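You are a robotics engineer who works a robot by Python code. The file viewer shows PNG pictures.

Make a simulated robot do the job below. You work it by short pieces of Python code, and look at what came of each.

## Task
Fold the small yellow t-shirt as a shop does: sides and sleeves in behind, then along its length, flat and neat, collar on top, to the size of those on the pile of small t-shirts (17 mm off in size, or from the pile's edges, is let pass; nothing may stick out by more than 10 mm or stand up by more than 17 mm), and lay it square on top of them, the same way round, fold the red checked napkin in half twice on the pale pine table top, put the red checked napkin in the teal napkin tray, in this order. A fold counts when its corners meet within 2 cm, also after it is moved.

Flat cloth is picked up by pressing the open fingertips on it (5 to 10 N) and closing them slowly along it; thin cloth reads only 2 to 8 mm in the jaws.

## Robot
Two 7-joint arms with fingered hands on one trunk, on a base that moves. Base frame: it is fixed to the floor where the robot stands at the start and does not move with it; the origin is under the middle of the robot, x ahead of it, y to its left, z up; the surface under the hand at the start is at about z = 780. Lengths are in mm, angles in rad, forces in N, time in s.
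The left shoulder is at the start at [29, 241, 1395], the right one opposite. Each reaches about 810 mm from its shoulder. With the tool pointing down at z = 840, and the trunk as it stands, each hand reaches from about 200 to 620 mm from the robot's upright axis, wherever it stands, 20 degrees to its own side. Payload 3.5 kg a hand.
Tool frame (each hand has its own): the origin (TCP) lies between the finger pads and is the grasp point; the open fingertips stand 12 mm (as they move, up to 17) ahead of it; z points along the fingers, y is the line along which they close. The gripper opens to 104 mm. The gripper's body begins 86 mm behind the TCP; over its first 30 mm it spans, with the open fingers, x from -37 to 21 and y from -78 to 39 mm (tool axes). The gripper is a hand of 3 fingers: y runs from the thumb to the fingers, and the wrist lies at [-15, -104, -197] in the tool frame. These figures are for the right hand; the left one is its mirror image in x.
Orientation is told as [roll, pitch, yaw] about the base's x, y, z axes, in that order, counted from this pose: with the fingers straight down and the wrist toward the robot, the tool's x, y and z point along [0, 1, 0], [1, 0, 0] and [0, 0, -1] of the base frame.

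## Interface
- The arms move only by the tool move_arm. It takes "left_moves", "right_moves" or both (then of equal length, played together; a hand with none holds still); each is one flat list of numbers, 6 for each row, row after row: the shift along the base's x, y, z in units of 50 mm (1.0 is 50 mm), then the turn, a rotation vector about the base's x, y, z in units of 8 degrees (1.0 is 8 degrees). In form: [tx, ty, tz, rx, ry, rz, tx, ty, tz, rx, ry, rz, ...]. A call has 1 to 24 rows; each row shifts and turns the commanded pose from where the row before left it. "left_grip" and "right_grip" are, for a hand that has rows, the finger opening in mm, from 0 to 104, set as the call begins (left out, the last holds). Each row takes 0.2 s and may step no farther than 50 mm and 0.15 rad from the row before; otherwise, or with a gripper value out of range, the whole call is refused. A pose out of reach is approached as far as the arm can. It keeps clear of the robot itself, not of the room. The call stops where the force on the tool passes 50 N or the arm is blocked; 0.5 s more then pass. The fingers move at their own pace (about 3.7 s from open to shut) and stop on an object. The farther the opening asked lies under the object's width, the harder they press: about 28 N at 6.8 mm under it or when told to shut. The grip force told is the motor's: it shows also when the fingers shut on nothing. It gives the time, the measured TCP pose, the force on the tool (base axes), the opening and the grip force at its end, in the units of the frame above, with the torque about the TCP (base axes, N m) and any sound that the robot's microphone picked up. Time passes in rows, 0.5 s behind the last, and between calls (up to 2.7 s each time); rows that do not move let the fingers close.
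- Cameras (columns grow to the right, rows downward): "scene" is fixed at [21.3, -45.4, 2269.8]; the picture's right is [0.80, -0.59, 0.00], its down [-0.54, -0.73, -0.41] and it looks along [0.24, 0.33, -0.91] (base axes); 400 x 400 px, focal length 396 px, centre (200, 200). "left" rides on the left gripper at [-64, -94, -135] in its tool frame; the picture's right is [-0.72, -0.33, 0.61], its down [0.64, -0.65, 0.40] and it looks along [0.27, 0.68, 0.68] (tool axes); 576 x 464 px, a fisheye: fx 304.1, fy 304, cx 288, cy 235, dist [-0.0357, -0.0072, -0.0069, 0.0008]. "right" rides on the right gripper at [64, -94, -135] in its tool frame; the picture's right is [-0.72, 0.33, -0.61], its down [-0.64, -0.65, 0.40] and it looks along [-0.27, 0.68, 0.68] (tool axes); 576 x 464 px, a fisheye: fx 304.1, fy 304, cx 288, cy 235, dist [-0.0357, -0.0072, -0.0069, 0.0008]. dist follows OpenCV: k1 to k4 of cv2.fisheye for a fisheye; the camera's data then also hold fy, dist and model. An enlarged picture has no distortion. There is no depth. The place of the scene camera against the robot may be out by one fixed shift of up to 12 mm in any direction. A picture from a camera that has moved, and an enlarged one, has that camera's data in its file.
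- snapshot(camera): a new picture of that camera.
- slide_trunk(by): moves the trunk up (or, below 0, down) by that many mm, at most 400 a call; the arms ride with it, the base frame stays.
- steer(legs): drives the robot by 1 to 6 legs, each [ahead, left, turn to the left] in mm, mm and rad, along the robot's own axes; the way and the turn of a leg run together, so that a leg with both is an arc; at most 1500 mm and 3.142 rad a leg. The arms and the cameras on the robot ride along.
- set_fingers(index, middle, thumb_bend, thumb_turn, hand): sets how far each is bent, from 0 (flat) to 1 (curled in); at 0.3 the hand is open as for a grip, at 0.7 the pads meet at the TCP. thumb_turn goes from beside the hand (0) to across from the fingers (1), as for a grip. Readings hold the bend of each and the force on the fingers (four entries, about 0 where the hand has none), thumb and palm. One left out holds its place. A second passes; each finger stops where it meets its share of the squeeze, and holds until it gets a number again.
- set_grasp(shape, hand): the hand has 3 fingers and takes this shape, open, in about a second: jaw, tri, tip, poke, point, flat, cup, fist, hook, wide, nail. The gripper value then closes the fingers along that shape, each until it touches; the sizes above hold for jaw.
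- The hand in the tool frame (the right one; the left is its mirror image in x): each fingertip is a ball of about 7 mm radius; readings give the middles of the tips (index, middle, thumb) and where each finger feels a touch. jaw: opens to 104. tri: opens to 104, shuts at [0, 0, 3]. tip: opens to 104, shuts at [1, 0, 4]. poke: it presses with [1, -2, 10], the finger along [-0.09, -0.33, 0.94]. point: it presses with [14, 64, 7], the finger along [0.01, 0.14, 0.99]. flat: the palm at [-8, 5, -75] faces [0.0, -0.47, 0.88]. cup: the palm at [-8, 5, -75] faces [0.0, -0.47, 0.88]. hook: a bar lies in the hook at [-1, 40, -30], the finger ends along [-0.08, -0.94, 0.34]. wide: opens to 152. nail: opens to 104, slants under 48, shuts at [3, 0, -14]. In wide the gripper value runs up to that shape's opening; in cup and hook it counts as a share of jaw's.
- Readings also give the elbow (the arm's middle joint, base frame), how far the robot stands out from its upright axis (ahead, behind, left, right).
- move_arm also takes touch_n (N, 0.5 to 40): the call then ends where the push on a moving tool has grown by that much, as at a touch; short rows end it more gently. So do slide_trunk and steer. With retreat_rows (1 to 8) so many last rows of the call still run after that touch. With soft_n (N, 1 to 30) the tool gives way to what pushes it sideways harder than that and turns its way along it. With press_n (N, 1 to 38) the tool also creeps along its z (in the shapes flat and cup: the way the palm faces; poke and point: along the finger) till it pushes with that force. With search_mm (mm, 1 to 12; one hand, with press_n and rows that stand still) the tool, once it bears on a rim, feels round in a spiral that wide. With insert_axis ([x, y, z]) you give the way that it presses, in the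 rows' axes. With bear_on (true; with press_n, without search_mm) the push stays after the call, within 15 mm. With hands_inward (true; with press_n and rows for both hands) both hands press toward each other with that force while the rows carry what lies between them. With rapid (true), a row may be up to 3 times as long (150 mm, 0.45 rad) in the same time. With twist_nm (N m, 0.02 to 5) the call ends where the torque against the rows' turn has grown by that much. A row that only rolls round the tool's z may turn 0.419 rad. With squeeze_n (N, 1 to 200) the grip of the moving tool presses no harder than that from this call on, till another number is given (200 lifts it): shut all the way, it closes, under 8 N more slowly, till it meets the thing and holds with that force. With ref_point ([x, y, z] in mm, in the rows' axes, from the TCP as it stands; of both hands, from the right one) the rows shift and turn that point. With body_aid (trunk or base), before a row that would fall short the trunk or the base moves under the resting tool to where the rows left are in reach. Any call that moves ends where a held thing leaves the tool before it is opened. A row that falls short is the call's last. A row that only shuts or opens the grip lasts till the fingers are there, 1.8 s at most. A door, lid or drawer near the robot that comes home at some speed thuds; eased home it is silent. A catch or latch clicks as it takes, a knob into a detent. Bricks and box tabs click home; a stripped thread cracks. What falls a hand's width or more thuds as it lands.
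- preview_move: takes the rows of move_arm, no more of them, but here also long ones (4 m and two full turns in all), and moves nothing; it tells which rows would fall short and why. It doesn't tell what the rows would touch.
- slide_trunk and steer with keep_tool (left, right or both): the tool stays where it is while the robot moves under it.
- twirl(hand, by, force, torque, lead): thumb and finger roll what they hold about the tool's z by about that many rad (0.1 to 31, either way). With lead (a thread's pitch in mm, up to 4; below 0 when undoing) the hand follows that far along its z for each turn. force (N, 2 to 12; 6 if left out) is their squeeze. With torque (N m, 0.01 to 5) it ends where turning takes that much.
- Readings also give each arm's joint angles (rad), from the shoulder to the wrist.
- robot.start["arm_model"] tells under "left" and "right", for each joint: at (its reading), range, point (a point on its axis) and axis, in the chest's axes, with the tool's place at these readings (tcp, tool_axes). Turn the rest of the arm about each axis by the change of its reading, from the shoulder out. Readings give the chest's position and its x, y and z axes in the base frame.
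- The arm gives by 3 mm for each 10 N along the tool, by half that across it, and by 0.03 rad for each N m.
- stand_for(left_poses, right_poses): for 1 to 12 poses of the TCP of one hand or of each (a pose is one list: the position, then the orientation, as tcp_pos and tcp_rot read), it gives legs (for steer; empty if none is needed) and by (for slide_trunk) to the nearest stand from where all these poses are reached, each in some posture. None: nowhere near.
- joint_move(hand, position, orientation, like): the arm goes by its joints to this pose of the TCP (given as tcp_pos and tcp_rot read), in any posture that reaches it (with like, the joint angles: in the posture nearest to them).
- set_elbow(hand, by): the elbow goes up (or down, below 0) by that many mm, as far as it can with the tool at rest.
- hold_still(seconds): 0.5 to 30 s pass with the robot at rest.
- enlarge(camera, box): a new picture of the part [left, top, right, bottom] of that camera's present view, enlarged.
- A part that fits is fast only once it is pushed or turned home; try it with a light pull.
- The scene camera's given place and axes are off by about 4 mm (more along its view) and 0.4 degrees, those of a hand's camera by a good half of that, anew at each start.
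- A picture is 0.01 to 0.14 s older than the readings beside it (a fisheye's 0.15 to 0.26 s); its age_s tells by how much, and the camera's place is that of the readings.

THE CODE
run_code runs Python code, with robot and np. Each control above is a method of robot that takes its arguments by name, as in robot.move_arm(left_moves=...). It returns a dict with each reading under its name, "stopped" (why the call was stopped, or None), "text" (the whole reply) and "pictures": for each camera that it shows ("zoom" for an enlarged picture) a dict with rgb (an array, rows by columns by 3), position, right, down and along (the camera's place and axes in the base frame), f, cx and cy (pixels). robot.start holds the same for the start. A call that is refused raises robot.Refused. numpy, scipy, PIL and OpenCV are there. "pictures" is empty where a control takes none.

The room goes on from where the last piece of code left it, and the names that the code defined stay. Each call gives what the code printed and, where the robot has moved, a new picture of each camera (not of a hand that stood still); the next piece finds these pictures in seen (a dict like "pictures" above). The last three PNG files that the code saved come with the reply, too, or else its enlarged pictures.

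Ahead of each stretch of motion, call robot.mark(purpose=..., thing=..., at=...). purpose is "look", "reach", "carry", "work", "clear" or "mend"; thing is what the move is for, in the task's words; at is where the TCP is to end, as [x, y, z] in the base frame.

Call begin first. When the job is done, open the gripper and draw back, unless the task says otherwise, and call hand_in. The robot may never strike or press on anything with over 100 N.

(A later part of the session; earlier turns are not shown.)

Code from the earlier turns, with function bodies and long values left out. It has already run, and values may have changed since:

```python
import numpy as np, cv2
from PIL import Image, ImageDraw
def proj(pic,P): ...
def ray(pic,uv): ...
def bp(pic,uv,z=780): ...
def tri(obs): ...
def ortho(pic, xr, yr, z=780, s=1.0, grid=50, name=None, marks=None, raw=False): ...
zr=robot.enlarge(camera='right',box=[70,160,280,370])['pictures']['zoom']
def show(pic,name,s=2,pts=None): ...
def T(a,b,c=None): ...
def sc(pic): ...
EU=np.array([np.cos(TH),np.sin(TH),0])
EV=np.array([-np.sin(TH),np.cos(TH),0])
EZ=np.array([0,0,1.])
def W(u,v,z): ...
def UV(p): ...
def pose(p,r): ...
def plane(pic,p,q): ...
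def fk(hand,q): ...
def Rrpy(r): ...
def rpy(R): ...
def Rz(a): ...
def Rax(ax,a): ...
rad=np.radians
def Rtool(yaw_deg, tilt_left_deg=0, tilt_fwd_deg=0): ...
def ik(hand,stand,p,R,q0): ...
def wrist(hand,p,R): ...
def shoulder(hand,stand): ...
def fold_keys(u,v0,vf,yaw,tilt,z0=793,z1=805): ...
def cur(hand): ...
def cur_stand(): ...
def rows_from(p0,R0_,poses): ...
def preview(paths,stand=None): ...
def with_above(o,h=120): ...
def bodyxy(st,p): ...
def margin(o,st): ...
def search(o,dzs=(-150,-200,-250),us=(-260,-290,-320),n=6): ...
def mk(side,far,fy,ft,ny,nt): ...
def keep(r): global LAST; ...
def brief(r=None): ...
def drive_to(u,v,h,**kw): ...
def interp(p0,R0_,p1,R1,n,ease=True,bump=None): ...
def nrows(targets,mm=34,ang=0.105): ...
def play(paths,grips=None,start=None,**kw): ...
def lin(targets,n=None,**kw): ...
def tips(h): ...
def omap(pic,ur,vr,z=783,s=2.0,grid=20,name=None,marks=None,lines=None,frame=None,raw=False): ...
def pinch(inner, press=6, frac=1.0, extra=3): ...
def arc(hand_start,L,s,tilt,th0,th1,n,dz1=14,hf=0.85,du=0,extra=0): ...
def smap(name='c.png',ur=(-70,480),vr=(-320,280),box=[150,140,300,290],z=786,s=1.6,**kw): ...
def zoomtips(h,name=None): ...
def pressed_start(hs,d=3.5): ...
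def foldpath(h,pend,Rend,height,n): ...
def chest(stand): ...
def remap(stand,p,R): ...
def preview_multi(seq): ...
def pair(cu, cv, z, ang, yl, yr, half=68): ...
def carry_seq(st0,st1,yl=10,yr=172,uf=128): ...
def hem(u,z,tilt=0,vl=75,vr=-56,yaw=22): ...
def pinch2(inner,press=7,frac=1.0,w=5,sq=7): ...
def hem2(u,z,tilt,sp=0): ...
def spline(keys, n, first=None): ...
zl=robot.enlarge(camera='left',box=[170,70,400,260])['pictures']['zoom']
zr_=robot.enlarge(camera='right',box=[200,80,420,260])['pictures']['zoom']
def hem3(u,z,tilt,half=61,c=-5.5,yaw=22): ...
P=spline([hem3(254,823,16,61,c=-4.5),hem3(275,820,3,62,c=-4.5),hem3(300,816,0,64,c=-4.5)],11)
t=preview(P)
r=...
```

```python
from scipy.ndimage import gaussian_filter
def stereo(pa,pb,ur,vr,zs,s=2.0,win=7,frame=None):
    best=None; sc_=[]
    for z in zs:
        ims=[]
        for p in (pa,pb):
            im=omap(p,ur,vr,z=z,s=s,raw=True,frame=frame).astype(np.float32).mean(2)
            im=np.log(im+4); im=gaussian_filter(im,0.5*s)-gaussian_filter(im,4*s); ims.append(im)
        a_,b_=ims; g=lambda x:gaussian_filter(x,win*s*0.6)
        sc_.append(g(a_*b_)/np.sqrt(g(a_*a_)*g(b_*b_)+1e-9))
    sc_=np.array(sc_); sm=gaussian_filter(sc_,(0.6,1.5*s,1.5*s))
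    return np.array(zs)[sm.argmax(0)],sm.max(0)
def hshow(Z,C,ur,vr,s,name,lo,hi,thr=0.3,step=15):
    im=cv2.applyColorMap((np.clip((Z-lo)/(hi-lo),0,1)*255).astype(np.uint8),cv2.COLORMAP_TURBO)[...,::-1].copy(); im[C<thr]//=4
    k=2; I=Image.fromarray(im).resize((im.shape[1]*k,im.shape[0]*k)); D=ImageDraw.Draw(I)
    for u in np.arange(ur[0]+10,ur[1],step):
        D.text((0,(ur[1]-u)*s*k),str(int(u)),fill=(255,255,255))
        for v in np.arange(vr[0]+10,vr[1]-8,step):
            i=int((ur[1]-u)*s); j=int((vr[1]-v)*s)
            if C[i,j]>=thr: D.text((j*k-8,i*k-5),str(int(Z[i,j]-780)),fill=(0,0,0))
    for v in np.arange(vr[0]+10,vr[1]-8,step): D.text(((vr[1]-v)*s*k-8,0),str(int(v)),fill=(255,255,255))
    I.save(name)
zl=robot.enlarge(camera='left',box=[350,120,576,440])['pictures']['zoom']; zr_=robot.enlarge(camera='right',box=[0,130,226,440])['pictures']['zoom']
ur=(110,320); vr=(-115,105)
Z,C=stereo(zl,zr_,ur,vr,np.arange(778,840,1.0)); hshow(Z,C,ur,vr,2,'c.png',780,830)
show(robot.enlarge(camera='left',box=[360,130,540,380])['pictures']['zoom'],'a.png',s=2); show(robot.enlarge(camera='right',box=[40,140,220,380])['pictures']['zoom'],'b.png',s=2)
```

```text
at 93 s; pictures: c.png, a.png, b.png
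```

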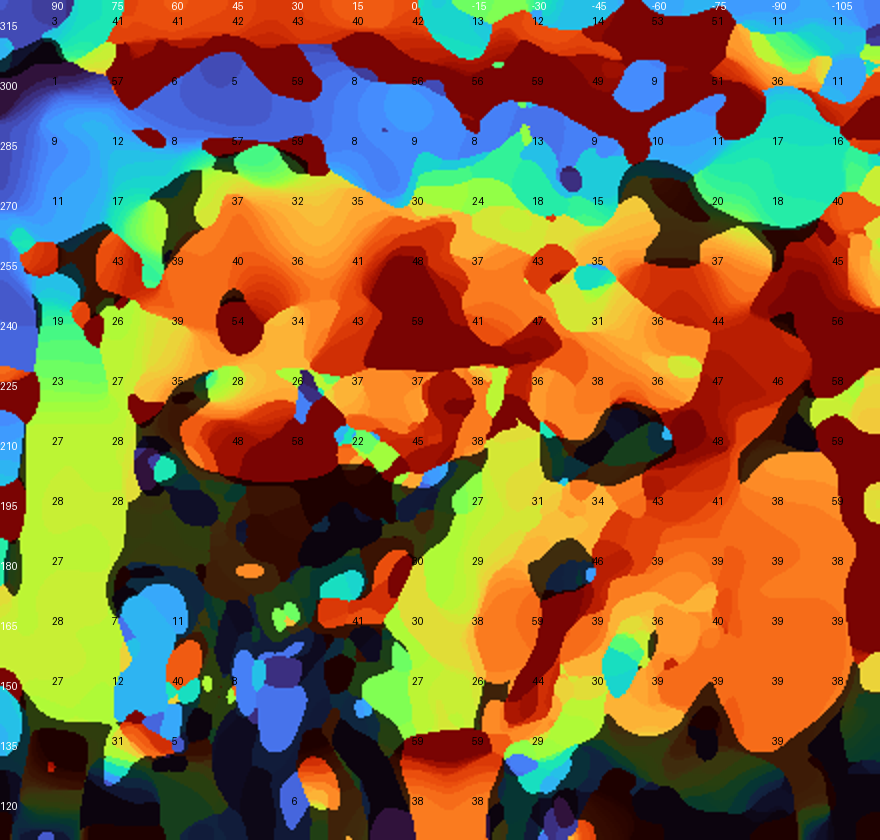

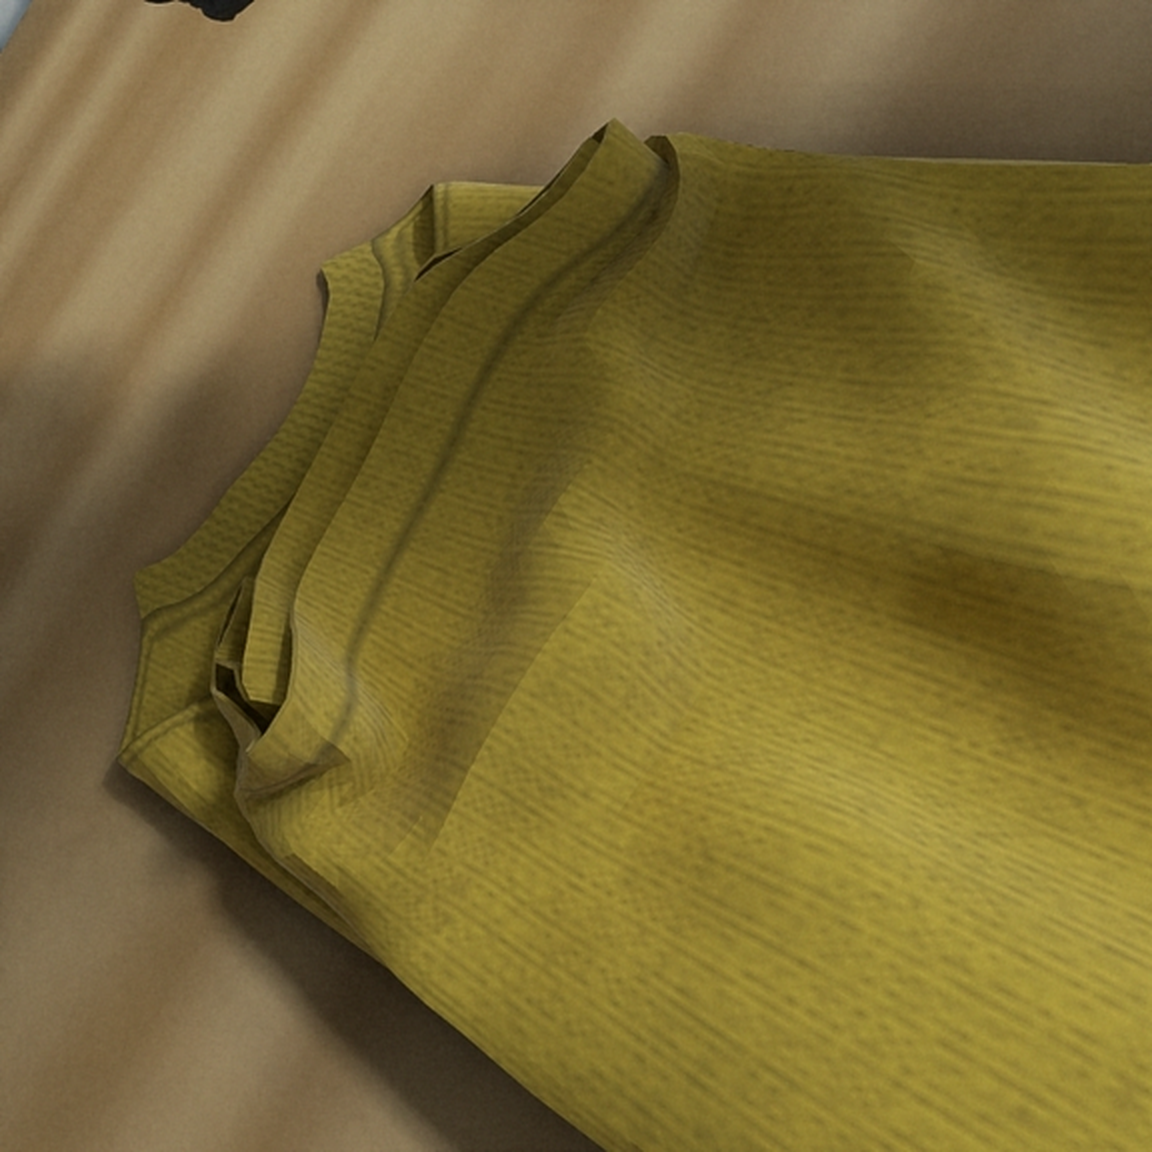

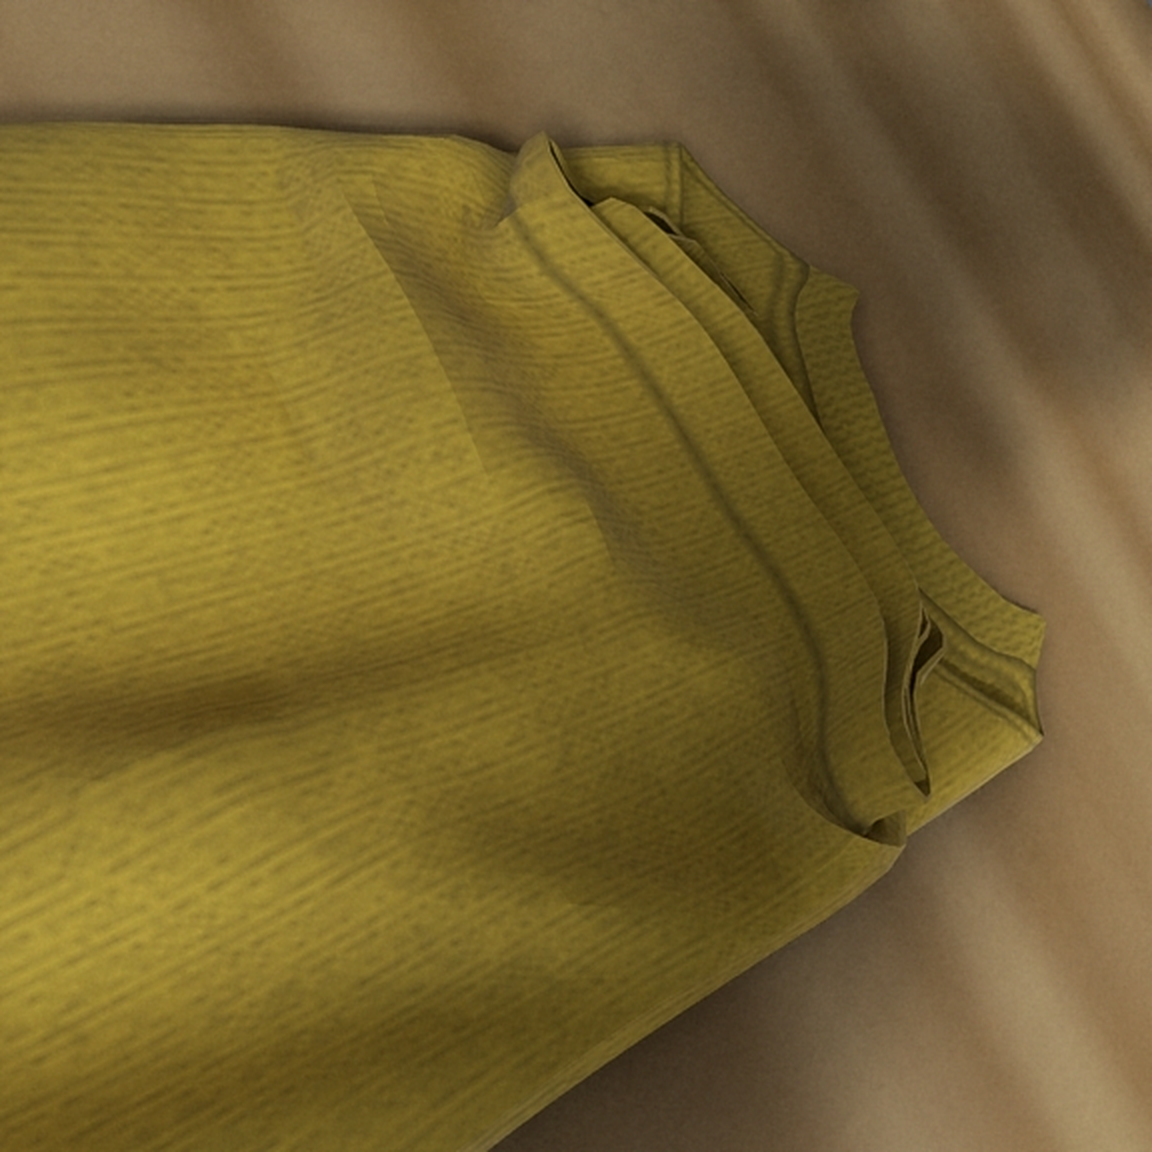

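```python
zA=robot.enlarge(camera='left',box=[360,130,540,380])['pictures']['zoom']; zB=robot.enlarge(camera='right',box=[40,140,220,380])['pictures']['zoom']
def T2(nm,a_,b_,k=2):
    p,e=tri([(zA,np.array(a_)/k),(zB,np.array(b_)/k)]); print(nm,UV(p).round(1),round(p[2]-780,1),np.round(e,1))
T2('R hem corner',(612,120),(927,797)); T2('R kink',(668,137),(905,847)); T2('L hem corner',(245,752),(545,133))
T2('L shoulder',(120,762),(680,142)); T2('R shoulder',(433,184),(1043,736)); T2('L tip',(135,572),(859,290)); T2('R tip',(322,262),(1046,617))
T2('L kink',(345,757),(497,226)); T2('R flap',(415,280),(925,612)); T2('L inner',(243,680),(610,199))
```

```text
R hem corner [240.5 -84.5] 53.5 [0.4 0.4]
R kink [235.3 -90.7] 41.3 [2. 2.]
L hem corner [242.9  64.2] 48.9 [0.1 0.1]
L shoulder [281.3  84.2] 12.2 [0.7 0.7]
R shoulder [283.2 -91.2] 16.5 [0.2 0.2]
L tip [307.5  37.4] 5.7 [0.1 0.1]
R tip [303.  -66.6] 10.7 [0.1 0.1]
L kink [231.4  54.6] 34.0 [0.5 0.5]
R flap [266.3 -52.5] 34.5 [0.5 0.5]
L inner [250.4  51.4] 44.1 [1.4 1.4]
at 93 s; pictures: 205_zoom.png, 206_zoom.png
```

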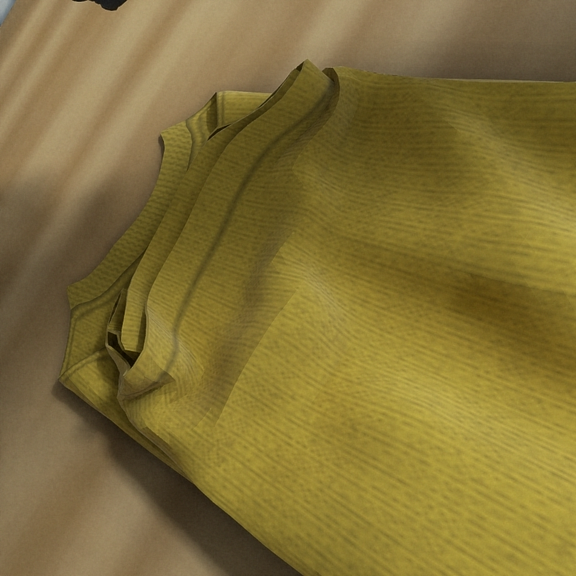

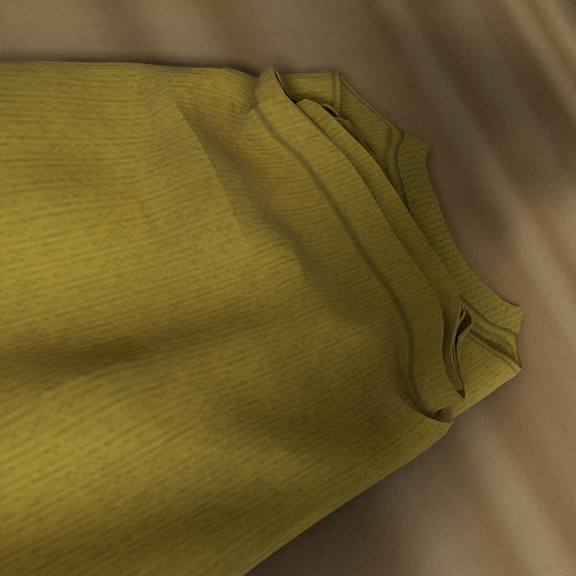

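```python
robot.mark(purpose='work',thing='small yellow t-shirt',at=[float(x) for x in W(260,74,819)])
def hs(u,z,vl,vr,tilt=25): return hem(u,z,tilt,vl=vl,vr=vr,yaw=20)
P=spline([hs(225,868,66,-83,18),hs(207,845,64,-83),hs(211,830,64,-83)],7)
Q=lin(hs(0,0,0,0),n=1)
for h in P:
    P[h]+=interp(*P[h][-1],*hs(260,819,74,-84)[h],7,ease=False)
    P[h]+=interp(*P[h][-1],*hs(262,850,76,-85,20)[h],2,ease=False)
    P[h]+=interp(*P[h][-1],*hs(255,890,85,-94,5)[h],3)
t=preview(P); print(t)
if 'every row' in t:
    r=play(P); brief()
    smap(ur=(-20,360),vr=(-160,160),s=2.4,z=805)
    zA=robot.enlarge(camera='left',box=[300,100,540,400])['pictures']['zoom']; zB=robot.enlarge(camera='right',box=[36,110,276,410])['pictures']['zoom']
    show(zA,'a.png'); show(zB,'b.png')
```

```text
every row is in reach
t 97.6 stopped: None stand [-298.1   -2.7    0.  -171.1]
  left uv [255.   84.8] z 890.0 rot [-2.   4.6 -5.2] F [-0.3, 0.3, -0.4] w 20.2 gf 0.1 elbow [ -5. 342.] 1054.0 q [ 1.    0.43 -1.01  1.59  0.67 -1.28  0.59]
  right uv [254.4 -95.2] z 889.5 rot [ 1.5  5.1 35.4] F [0.7, 0.2, 0.0] w 19.6 gf 0.0 elbow [  -2. -355.] 1068.0 q [ 1.06  0.47 -1.09  1.6   0.72 -1.25  0.63]
at 98 s; pictures: scene, right, left, c.png, a.png, b.png
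```

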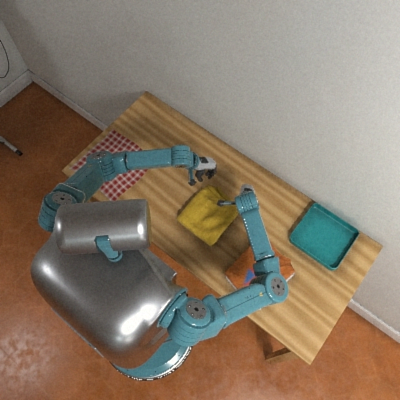

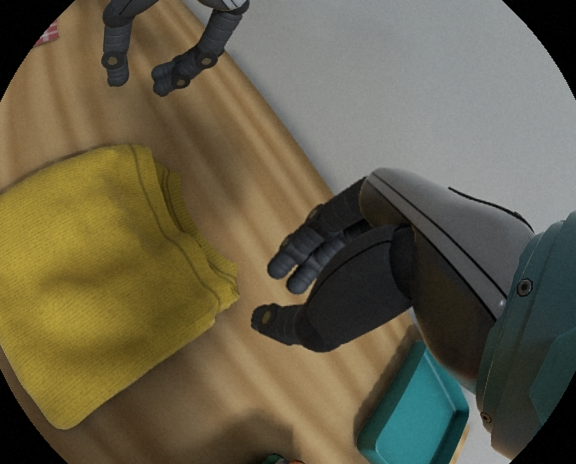

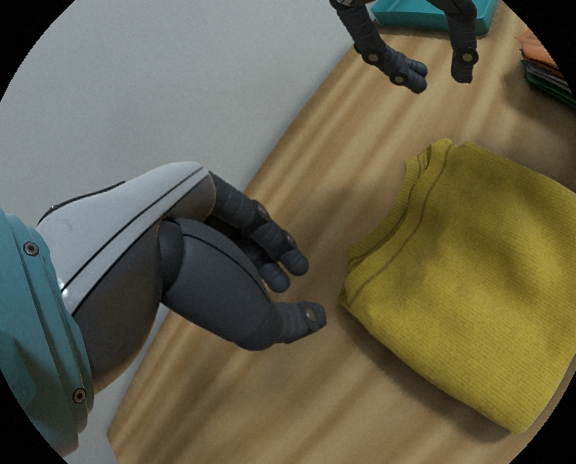

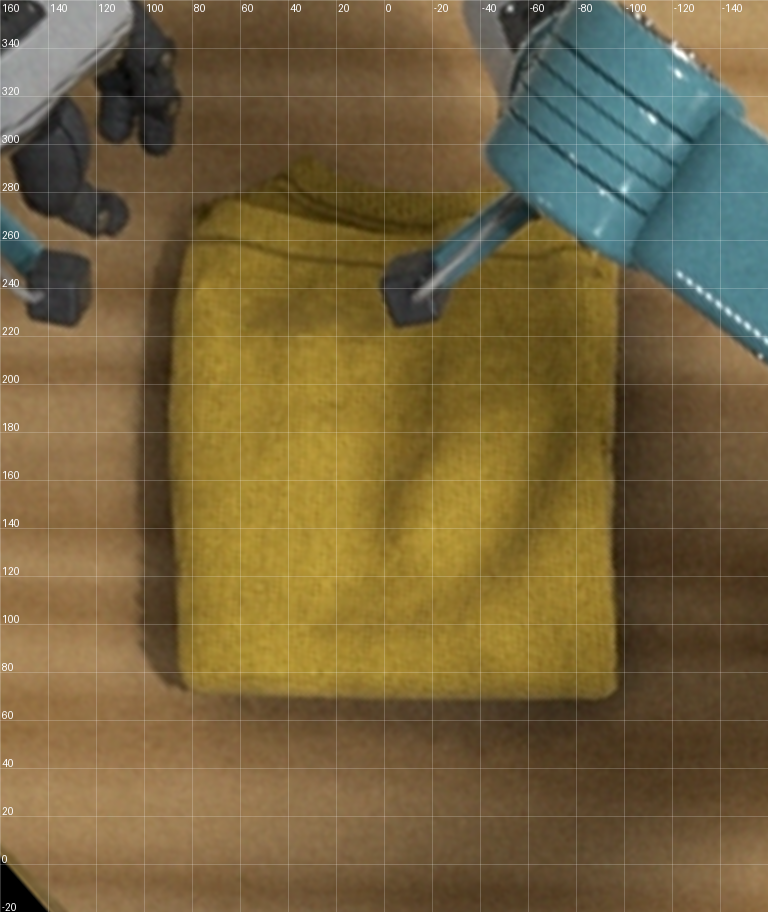

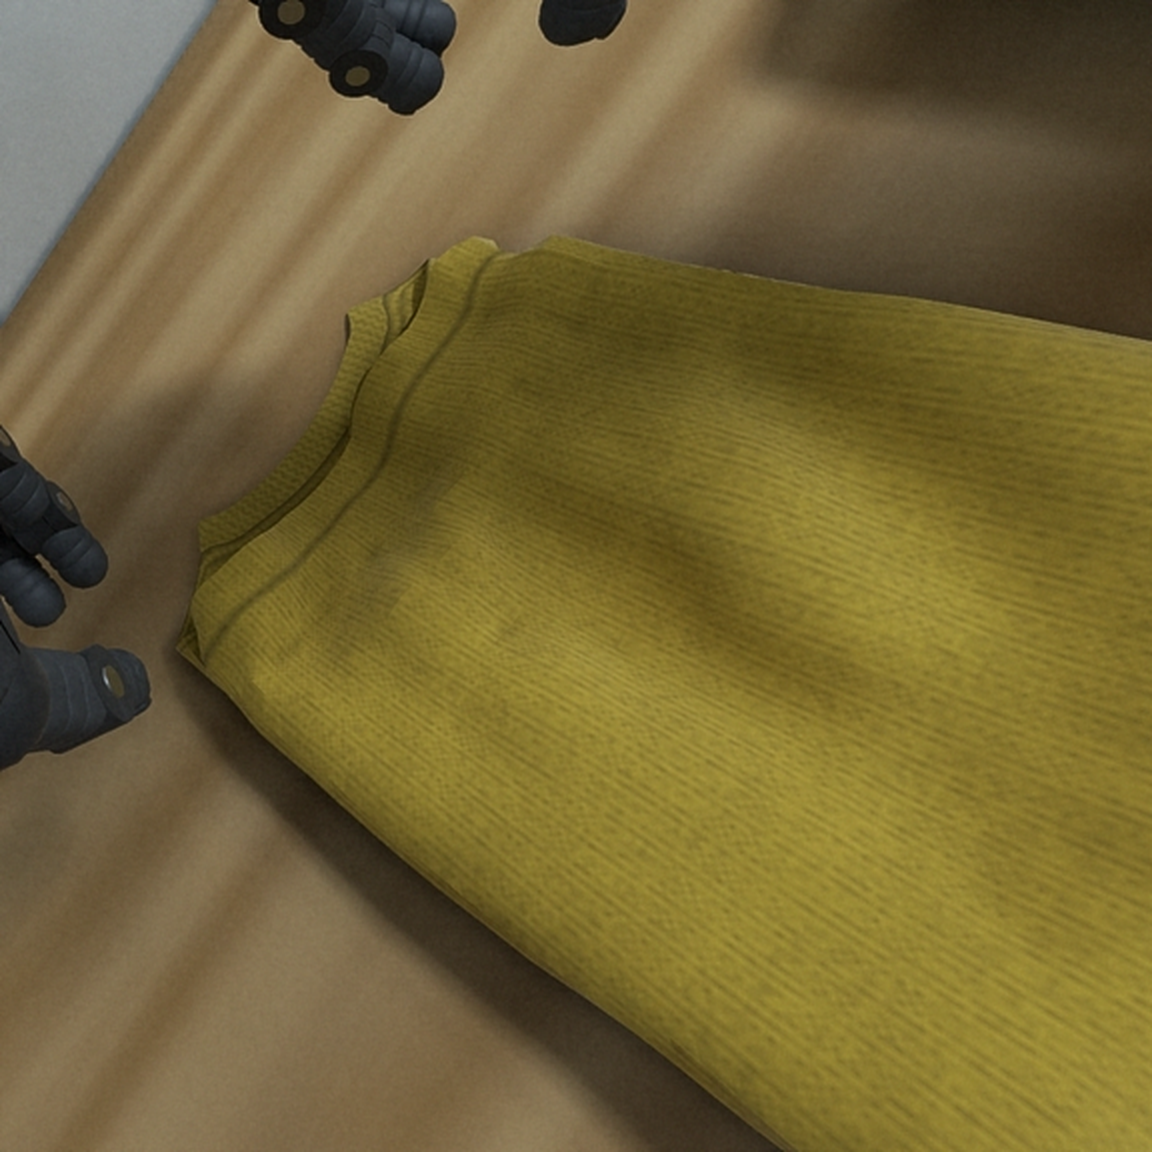

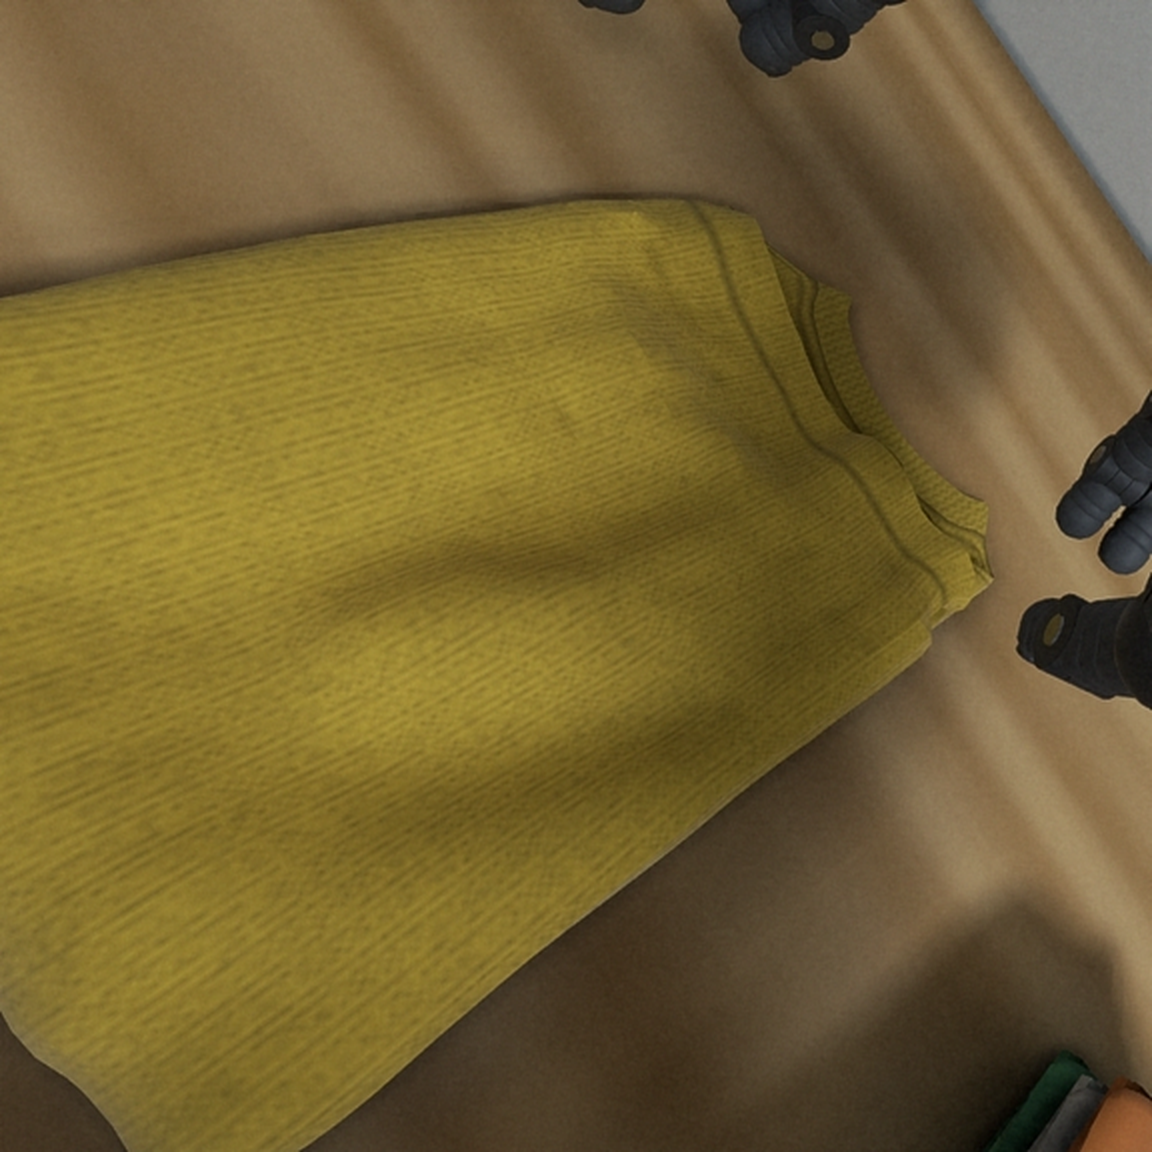

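```python
zA=robot.enlarge(camera='left',box=[320,100,576,464])['pictures']['zoom']; zB=robot.enlarge(camera='right',box=[0,110,256,464])['pictures']['zoom']
omap(robot.snapshot(camera='left')['pictures']['left'],(40,330),(-130,130),z=797,s=3,grid=10,name='a.png')
omap(robot.snapshot(camera='right')['pictures']['right'],(40,330),(-130,130),z=797,s=3,grid=10,name='b.png')
PA=rad(7.1); PU=np.array([np.cos(PA),np.sin(PA),0]); PV=np.array([-np.sin(PA),np.cos(PA),0]); PO=np.array([324,96,0.]); PF=(PO,PU,PV)
omap(zr,(-30,250),(-120,120),z=831,s=3.4,grid=10,name='c.png',frame=PF)
```

```text
at 98 s; pictures: a.png, b.png, c.png
```

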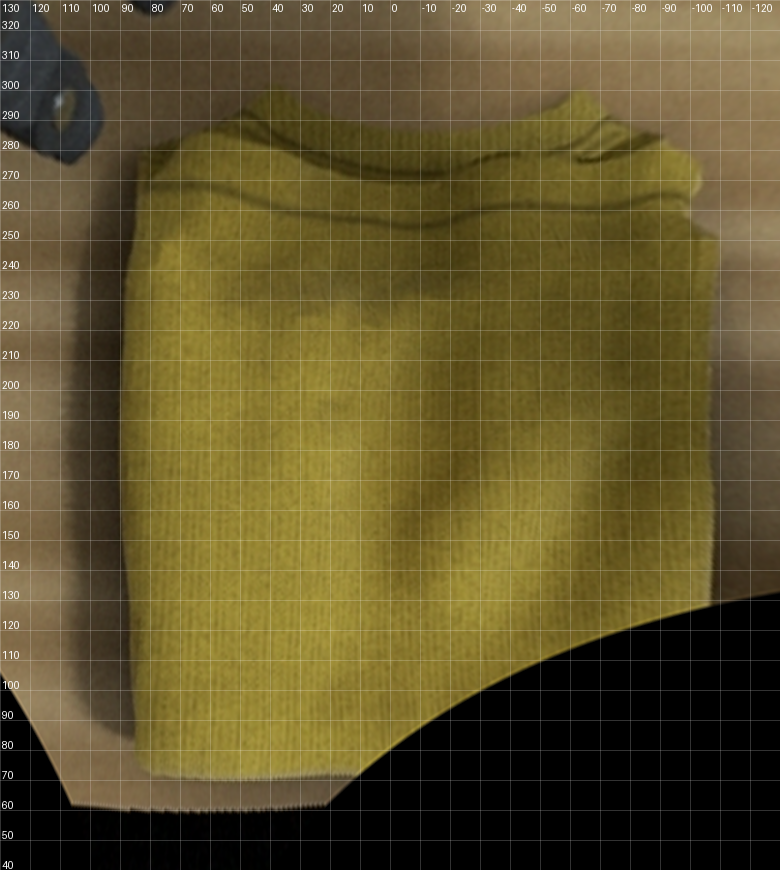

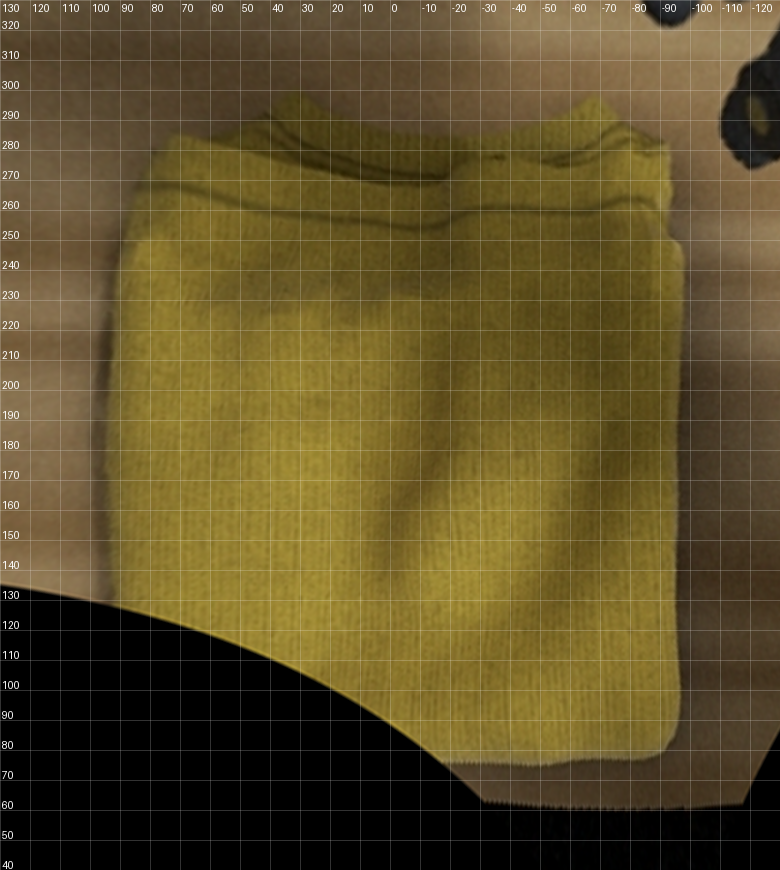

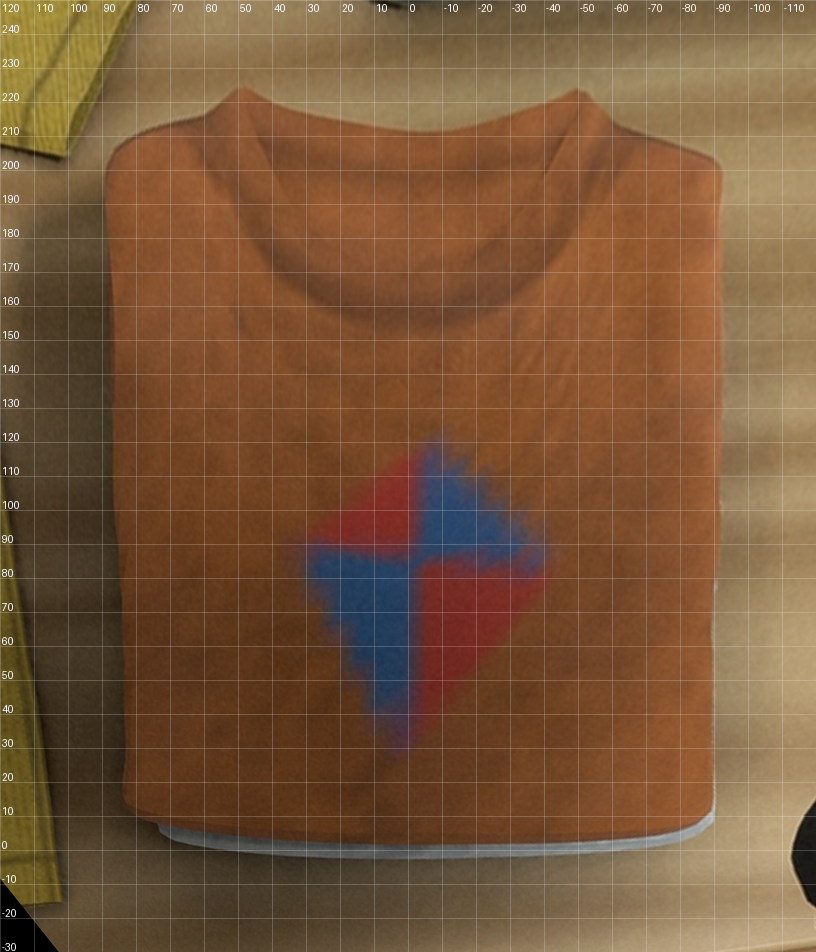

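```python
def PW(a,b,z): return PO+a*PU+b*PV+z*EZ
print(UV(PW(0,-2,0)),UV(PW(223,-2,0)))
def pairT(cu,cv,z,ang,yl,yr,half=69,tl=0,tr=0):
    # tl,tr: lean of each hand toward the side the crease faces (away from the packet at the pick)
    d=np.array([np.cos(rad(ang)),np.sin(rad(ang))]); ax=EU*d[0]+EV*d[1]
    return {'left':(W(cu-d[0]*half,cv-d[1]*half,z),Rax(ax,rad(tl))@Rtool(yl)),'right':(W(cu+d[0]*half,cv+d[1]*half,z),Rax(ax,rad(tr))@Rtool(yr))}
def pileP(a,z,yl,yr,tl=0,tr=0,b=-2,half=69):
    c=UV(PW(a,b,0)); return pairT(c[0],c[1],z,-98,yl-188,yr-188,half,tl,tr)
def carry_seq(st0,st1,yl=10,yr=172,uf=88):
    h=st0[2]
    seq=[(st0,{'left':(W(40,70,885),Rtool(yl)),'right':(W(170,95,890),Rtool(110))}),(st0,pairT(uf,-4,860,80,yl,yr-12,75)),(st0,pairT(uf,-4,795,90,yl,yr)),(st0,pairT(uf+30,-4,930,90,yl,yr)),(st0,pairT(uf+110,-4,1075,90,yl,yr))]
    b0=90-st0[2]; b1=-98-st1[2]
    cb0=bodyxy(st0,W(uf+110,-4,0)); cb1=bodyxy(st1,PW(235,-2,0))
    for f in (.25,.5,.75):
        cb=cb0+(cb1-cb0)*f; a=b0+(b1-b0)*f+st0[2]
        cw=np.array(st0[:2])+np.array([[np.cos(rad(h)),-np.sin(rad(h))],[np.sin(rad(h)),np.cos(rad(h))]])@cb
        seq.append((st0,pairT(cw[0],cw[1],1075,a,yl+a-90,yr+a-90)))
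    seq+=[(st1,pileP(235,1075,yl,yr)),(st1,pileP(120,980,yl,yr,12,8)),(st1,pileP(25,870,yl,yr,40,25)),(st1,pileP(-20,870,yl,yr,20,10))]
    return seq
dz=cur_stand()[3]
for st0 in [(-275,-200,42,dz),(-275,-180,35,dz),(-290,-200,40,dz),(-275,-240,45,dz)]:
  for st1 in [(-275,-30,-40,dz),(-310,-30,-38,dz),(-290,20,-45,dz)]:
    print(st0[:3],st1[:3],preview_multi(carry_seq(st0,st1))[:420])
```

```text
[  -7.28412666 -281.29965299] [ 213.54565267 -312.33525451]
(-275, -200, 42) (-275, -30, -40) every row is in reach
(-275, -200, 42) (-310, -30, -38) left hand would fall short: row 9 (row 9: joint 6 at its end (1 is at the shoulder); short by 11.0 mm and 0.052 rad; another posture of the arm reaches the last pose; with body_aid the robot looks for a place from which the rows are in reach)
(-275, -200, 42) (-290, 20, -45) every row is in reach
(-275, -180, 35) (-275, -30, -40) left hand would fall short: row 5 (row 5: the arm would meet the other arm; short by 12.0 mm and 0.0 rad; another posture of the arm reaches the last pose; with body_aid the robot looks for a place from which the rows are in reach)
(-275, -180, 35) (-310, -30, -38) left hand would fall short: row 5, 9 (row 5: the arm would meet the other arm; short by 26.0 mm and 0.0 rad; another posture of the arm reaches the last pose; with body_aid the robot looks for a place from which the rows are in reach)
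(-275, -180, 35) (-290, 20, -45) left hand would fall short: row 5 (row 5: the arm would meet the other arm; short by 12.0 mm and 0.0 rad; another posture of the arm reaches the last pose; with body_aid the robot looks for a place from which the rows are in reach)
(-290, -200, 40) (-275, -30, -40) left hand would fall short: row 5 (row 5: the arm would meet the other arm; short by 31.0 mm and 0.0 rad; another posture of the arm reaches the last pose; with body_aid the robot looks for a place from which the rows are in reach)
(-290, -200, 40) (-310, -30, -38) left hand would fall short: row 5, 9 (row 5: the arm would meet the other arm; short by 31.0 mm and 0.0 rad; another posture of the arm reaches the last pose; with body_aid the robot looks for a place from which the rows are in reach)
(-290, -200, 40) (-290, 20, -45) left hand would fall short: row 5 (row 5: the arm would meet the other arm; short by 31.0 mm and 0.0 rad; another posture of the arm reaches the last pose; with body_aid the robot looks for a place from which the rows are in reach)
(-275, -240, 45) (-275, -30, -40) every row is in reach
(-275, -240, 45) (-310, -30, -38) left hand would fall short: row 9 (row 9: joint 6 at its end (1 is at the shoulder); short by 12.0 mm and 0.052 rad; another posture of the arm reaches the last pose; with body_aid the robot looks for a place from which the rows are in reach)
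(-275, -240, 45) (-290, 20, -45) every row is in reach
at 98 s; pictures: scene
```

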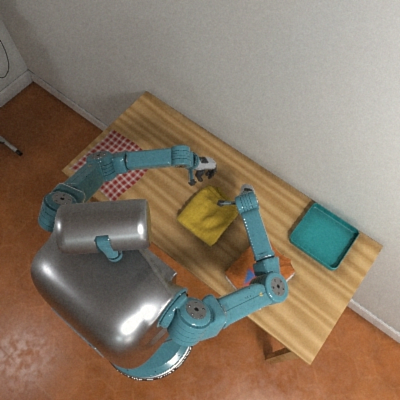

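```python
st0=(-272,-222,46,dz); st1=(-278,-10,-43,dz)
t=preview_multi(carry_seq(st0,st1)); print(t)
if 'every row' in t:
    robot.mark(purpose='reach',thing='small yellow t-shirt',at=[float(x) for x in W(88,65,797)])
    r=drive_to(*st0[:3]); brief()
    P=spline([{'left':(W(45,75,890),Rtool(12)),'right':(W(165,90,890),Rtool(112))},pairT(88,-4,872,78,10,158,78),pairT(88,-4,850,90,10,172)],22)
    t=preview(P); print(t)
    if 'every row' in t and not r['stopped']:
        r=play(P,grips={'left':46,'right':46}); brief()
        mk_=[UV(t) for t in tips('left')]+[UV(t) for t in tips('right')]; print(np.round(mk_))
        omap(robot.snapshot(camera='left')['pictures']['left'],(20,320),(-130,130),z=795,s=3,grid=10,name='a.png',marks=mk_)
        omap(robot.snapshot(camera='right')['pictures']['right'],(20,320),(-130,130),z=795,s=3,grid=10,name='b.png',marks=mk_)
```

```text
every row is in reach
t 100.3 stopped: None stand [-270.8 -223.9   45.6 -171.1]
  left uv [ 55.1 228.9] z 890.4 rot [-1.9  4.8 40.4] F [-0.5, -0.1, 0.4] w 20.2 gf 0.0 elbow [-310.  223.] 1055.0 q [ 1.    0.43 -1.01  1.59  0.67 -1.29  0.59]
  right uv [182.9 103.6] z 890.0 rot [ 1.6  5.  81. ] F [0.3, 0.9, -0.4] w 19.6 gf 0.0 elbow [ 191. -261.] 1068.0 q [ 1.06  0.46 -1.09  1.59  0.72 -1.25  0.63]
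every row is in reach
t 105.2 stopped: None stand [-270.6 -224.1   45.6 -170.9]
  left uv [ 88. -73.] z 850.0 rot [ 0.3  0.  25. ] F [-0.2, -0.3, 0.1] w 44.8 gf 0.0 elbow [-218.  116.] 1016.0 q [ 0.92 -0.03 -1.48  1.71  0.27 -1.4   1.01]
  right uv [87.9 65. ] z 850.0 rot [-2.00e-01 -1.00e-01 -1.73e+02] F [0.9, 0.7, 0.4] w 44.6 gf 0.1 elbow [ 170. -213.] 1074.0 q [ 1.12  0.3  -1.19  1.18  1.66 -1.45 -1.48]
[[119. -74.]
 [116. -57.]
 [ 57. -79.]
 [ 57.  63.]
 [ 59.  80.]
 [118.  61.]]
at 105 s; pictures: scene, right, left, a.png, b.png
```

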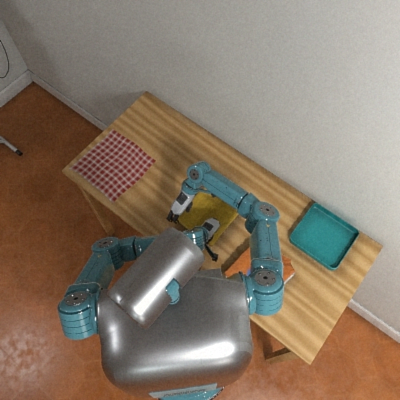

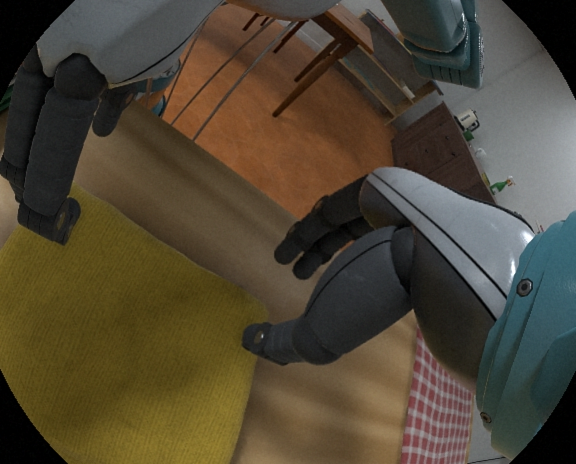

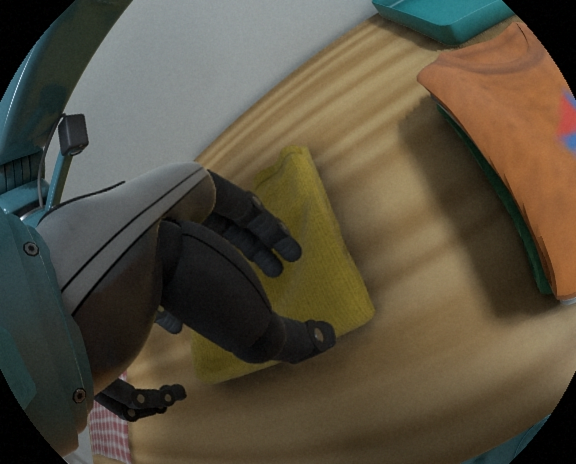

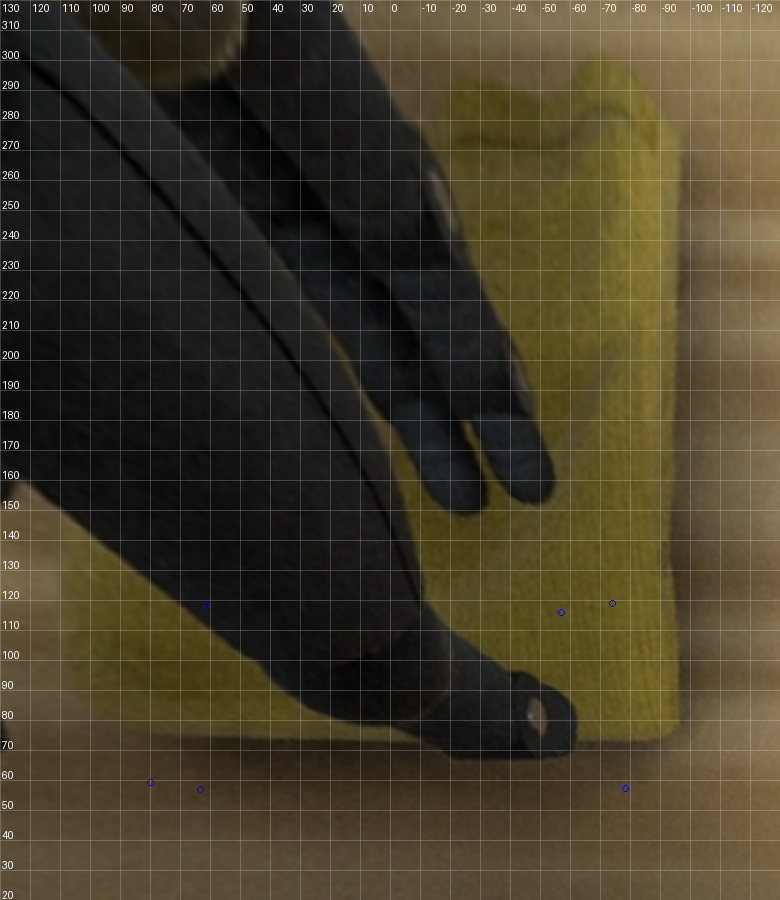

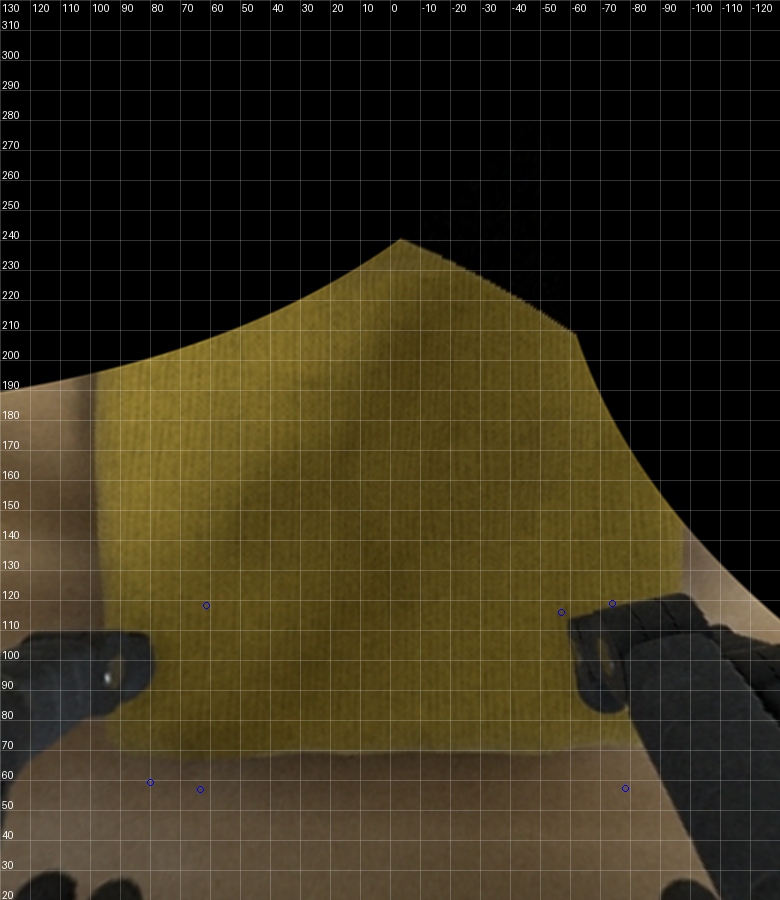

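```python
P=lin(pairT(84,-4,803,90,10,172,68,-6,-6),n=5); t=preview(P); print(t)
if 'every row' in t:
    r=play(P); brief()
    r=keep(robot.move_arm(left_moves=[0]*6*5,right_moves=[0]*6*5,press_n=6)); brief()
    print([(UV(t).round(1),t[2].round(1)) for t in tips('right')],[(UV(t).round(1),t[2].round(1)) for t in tips('left')])
    r=pinch2({'left':1,'right':-1},press=6,frac=0.8,sq=11,w=7); brief()
    print(r['left_fingertips'],r['right_fingertips'])
    print([UV(t).round(1) for t in tips('right')],[UV(t).round(1) for t in tips('left')])
    show(robot.enlarge(camera='left',box=[200,170,420,420])['pictures']['zoom'],'a.png',s=1)
    show(robot.enlarge(camera='right',box=[0,120,380,400])['pictures']['zoom'],'b.png',s=1)
    zoomtips('right','c.png')
```

```text
every row is in reach
t 106.7 stopped: None stand [-270.6 -224.1   45.6 -170.9]
  left uv [ 84.3 -72.3] z 803.0 rot [-1.2 -6.  25. ] F [-0.3, -0.4, 0.1] w 44.8 gf 0.2 elbow [-249.  113.] 992.0 q [ 0.82  0.04 -1.55  1.68  0.07 -1.22  1.08]
  right uv [84.6 64.4] z 802.6 rot [  -0.7    5.8 -172.8] F [-0.3, -0.3, 0.2] w 44.6 gf 0.0 elbow [ 158. -210.] 1060.0 q [ 1.08  0.27 -1.25  1.15  1.53 -1.36 -1.49]
t 108.2 stopped: None stand [-270.6 -224.1   45.6 -170.8]
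  left uv [ 84.7 -71.9] z 796.2 rot [-1.2 -6.4 25.1] F [-1.4, 0.7, 4.5] w 45.4 gf 0.1 elbow [-251.  112.] 990.0 q [ 0.8   0.04 -1.56  1.66  0.05 -1.19  1.09]
  right uv [84.5 64.3] z 795.8 rot [  -0.7    6.2 -172.9] F [-0.3, 0.2, 4.5] w 45.1 gf 0.0 elbow [ 156. -208.] 1057.0 q [ 1.07  0.26 -1.26  1.13  1.52 -1.35 -1.5 ]
[(array([54.2, 62.4]), np.float64(789.0)), (array([56.4, 79.2]), np.float64(788.4)), (array([115.1,  60.4]), np.float64(796.1))] [(array([115.8, -73.1]), np.float64(796.2)), (array([112.9, -56.3]), np.float64(795.2)), (array([ 54.5, -77.5]), np.float64(789.2))]
t 110.9 stopped: None stand [-270.6 -224.1   45.6 -170.8]
  left uv [ 99.5 -69.3] z 796.7 rot [-1.2 -6.3 25. ] F [-1.9, -0.2, 5.2] w 13.0 gf 11.0 elbow [-241.  107.] 993.0 q [ 0.82  0.01 -1.54  1.59  0.08 -1.16  1.06]
  right uv [98.7 62.6] z 796.3 rot [  -0.7    6.1 -172.8] F [-1.0, -1.5, 6.4] w 11.3 gf 11.0 elbow [ 158. -209.] 1060.0 q [ 1.08  0.26 -1.25  1.09  1.53 -1.37 -1.54]
[[-5.1, 9.3, 2.9], [10.7, 10.2, 1.8], [0.2, -10.8, 1.8]] [[5.7, 8.7, 3.2], [-11.6, 10.9, 2.2], [0.0, -10.8, 1.9]]
[array([89.7, 58.2]), array([89.8, 75.6]), array([109.6,  61.2])] [array([109.8, -72.8]), array([107.9, -57. ]), array([ 89.1, -71. ])]
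at 111 s; pictures: scene, right, left, a.png, b.png, c.png
```

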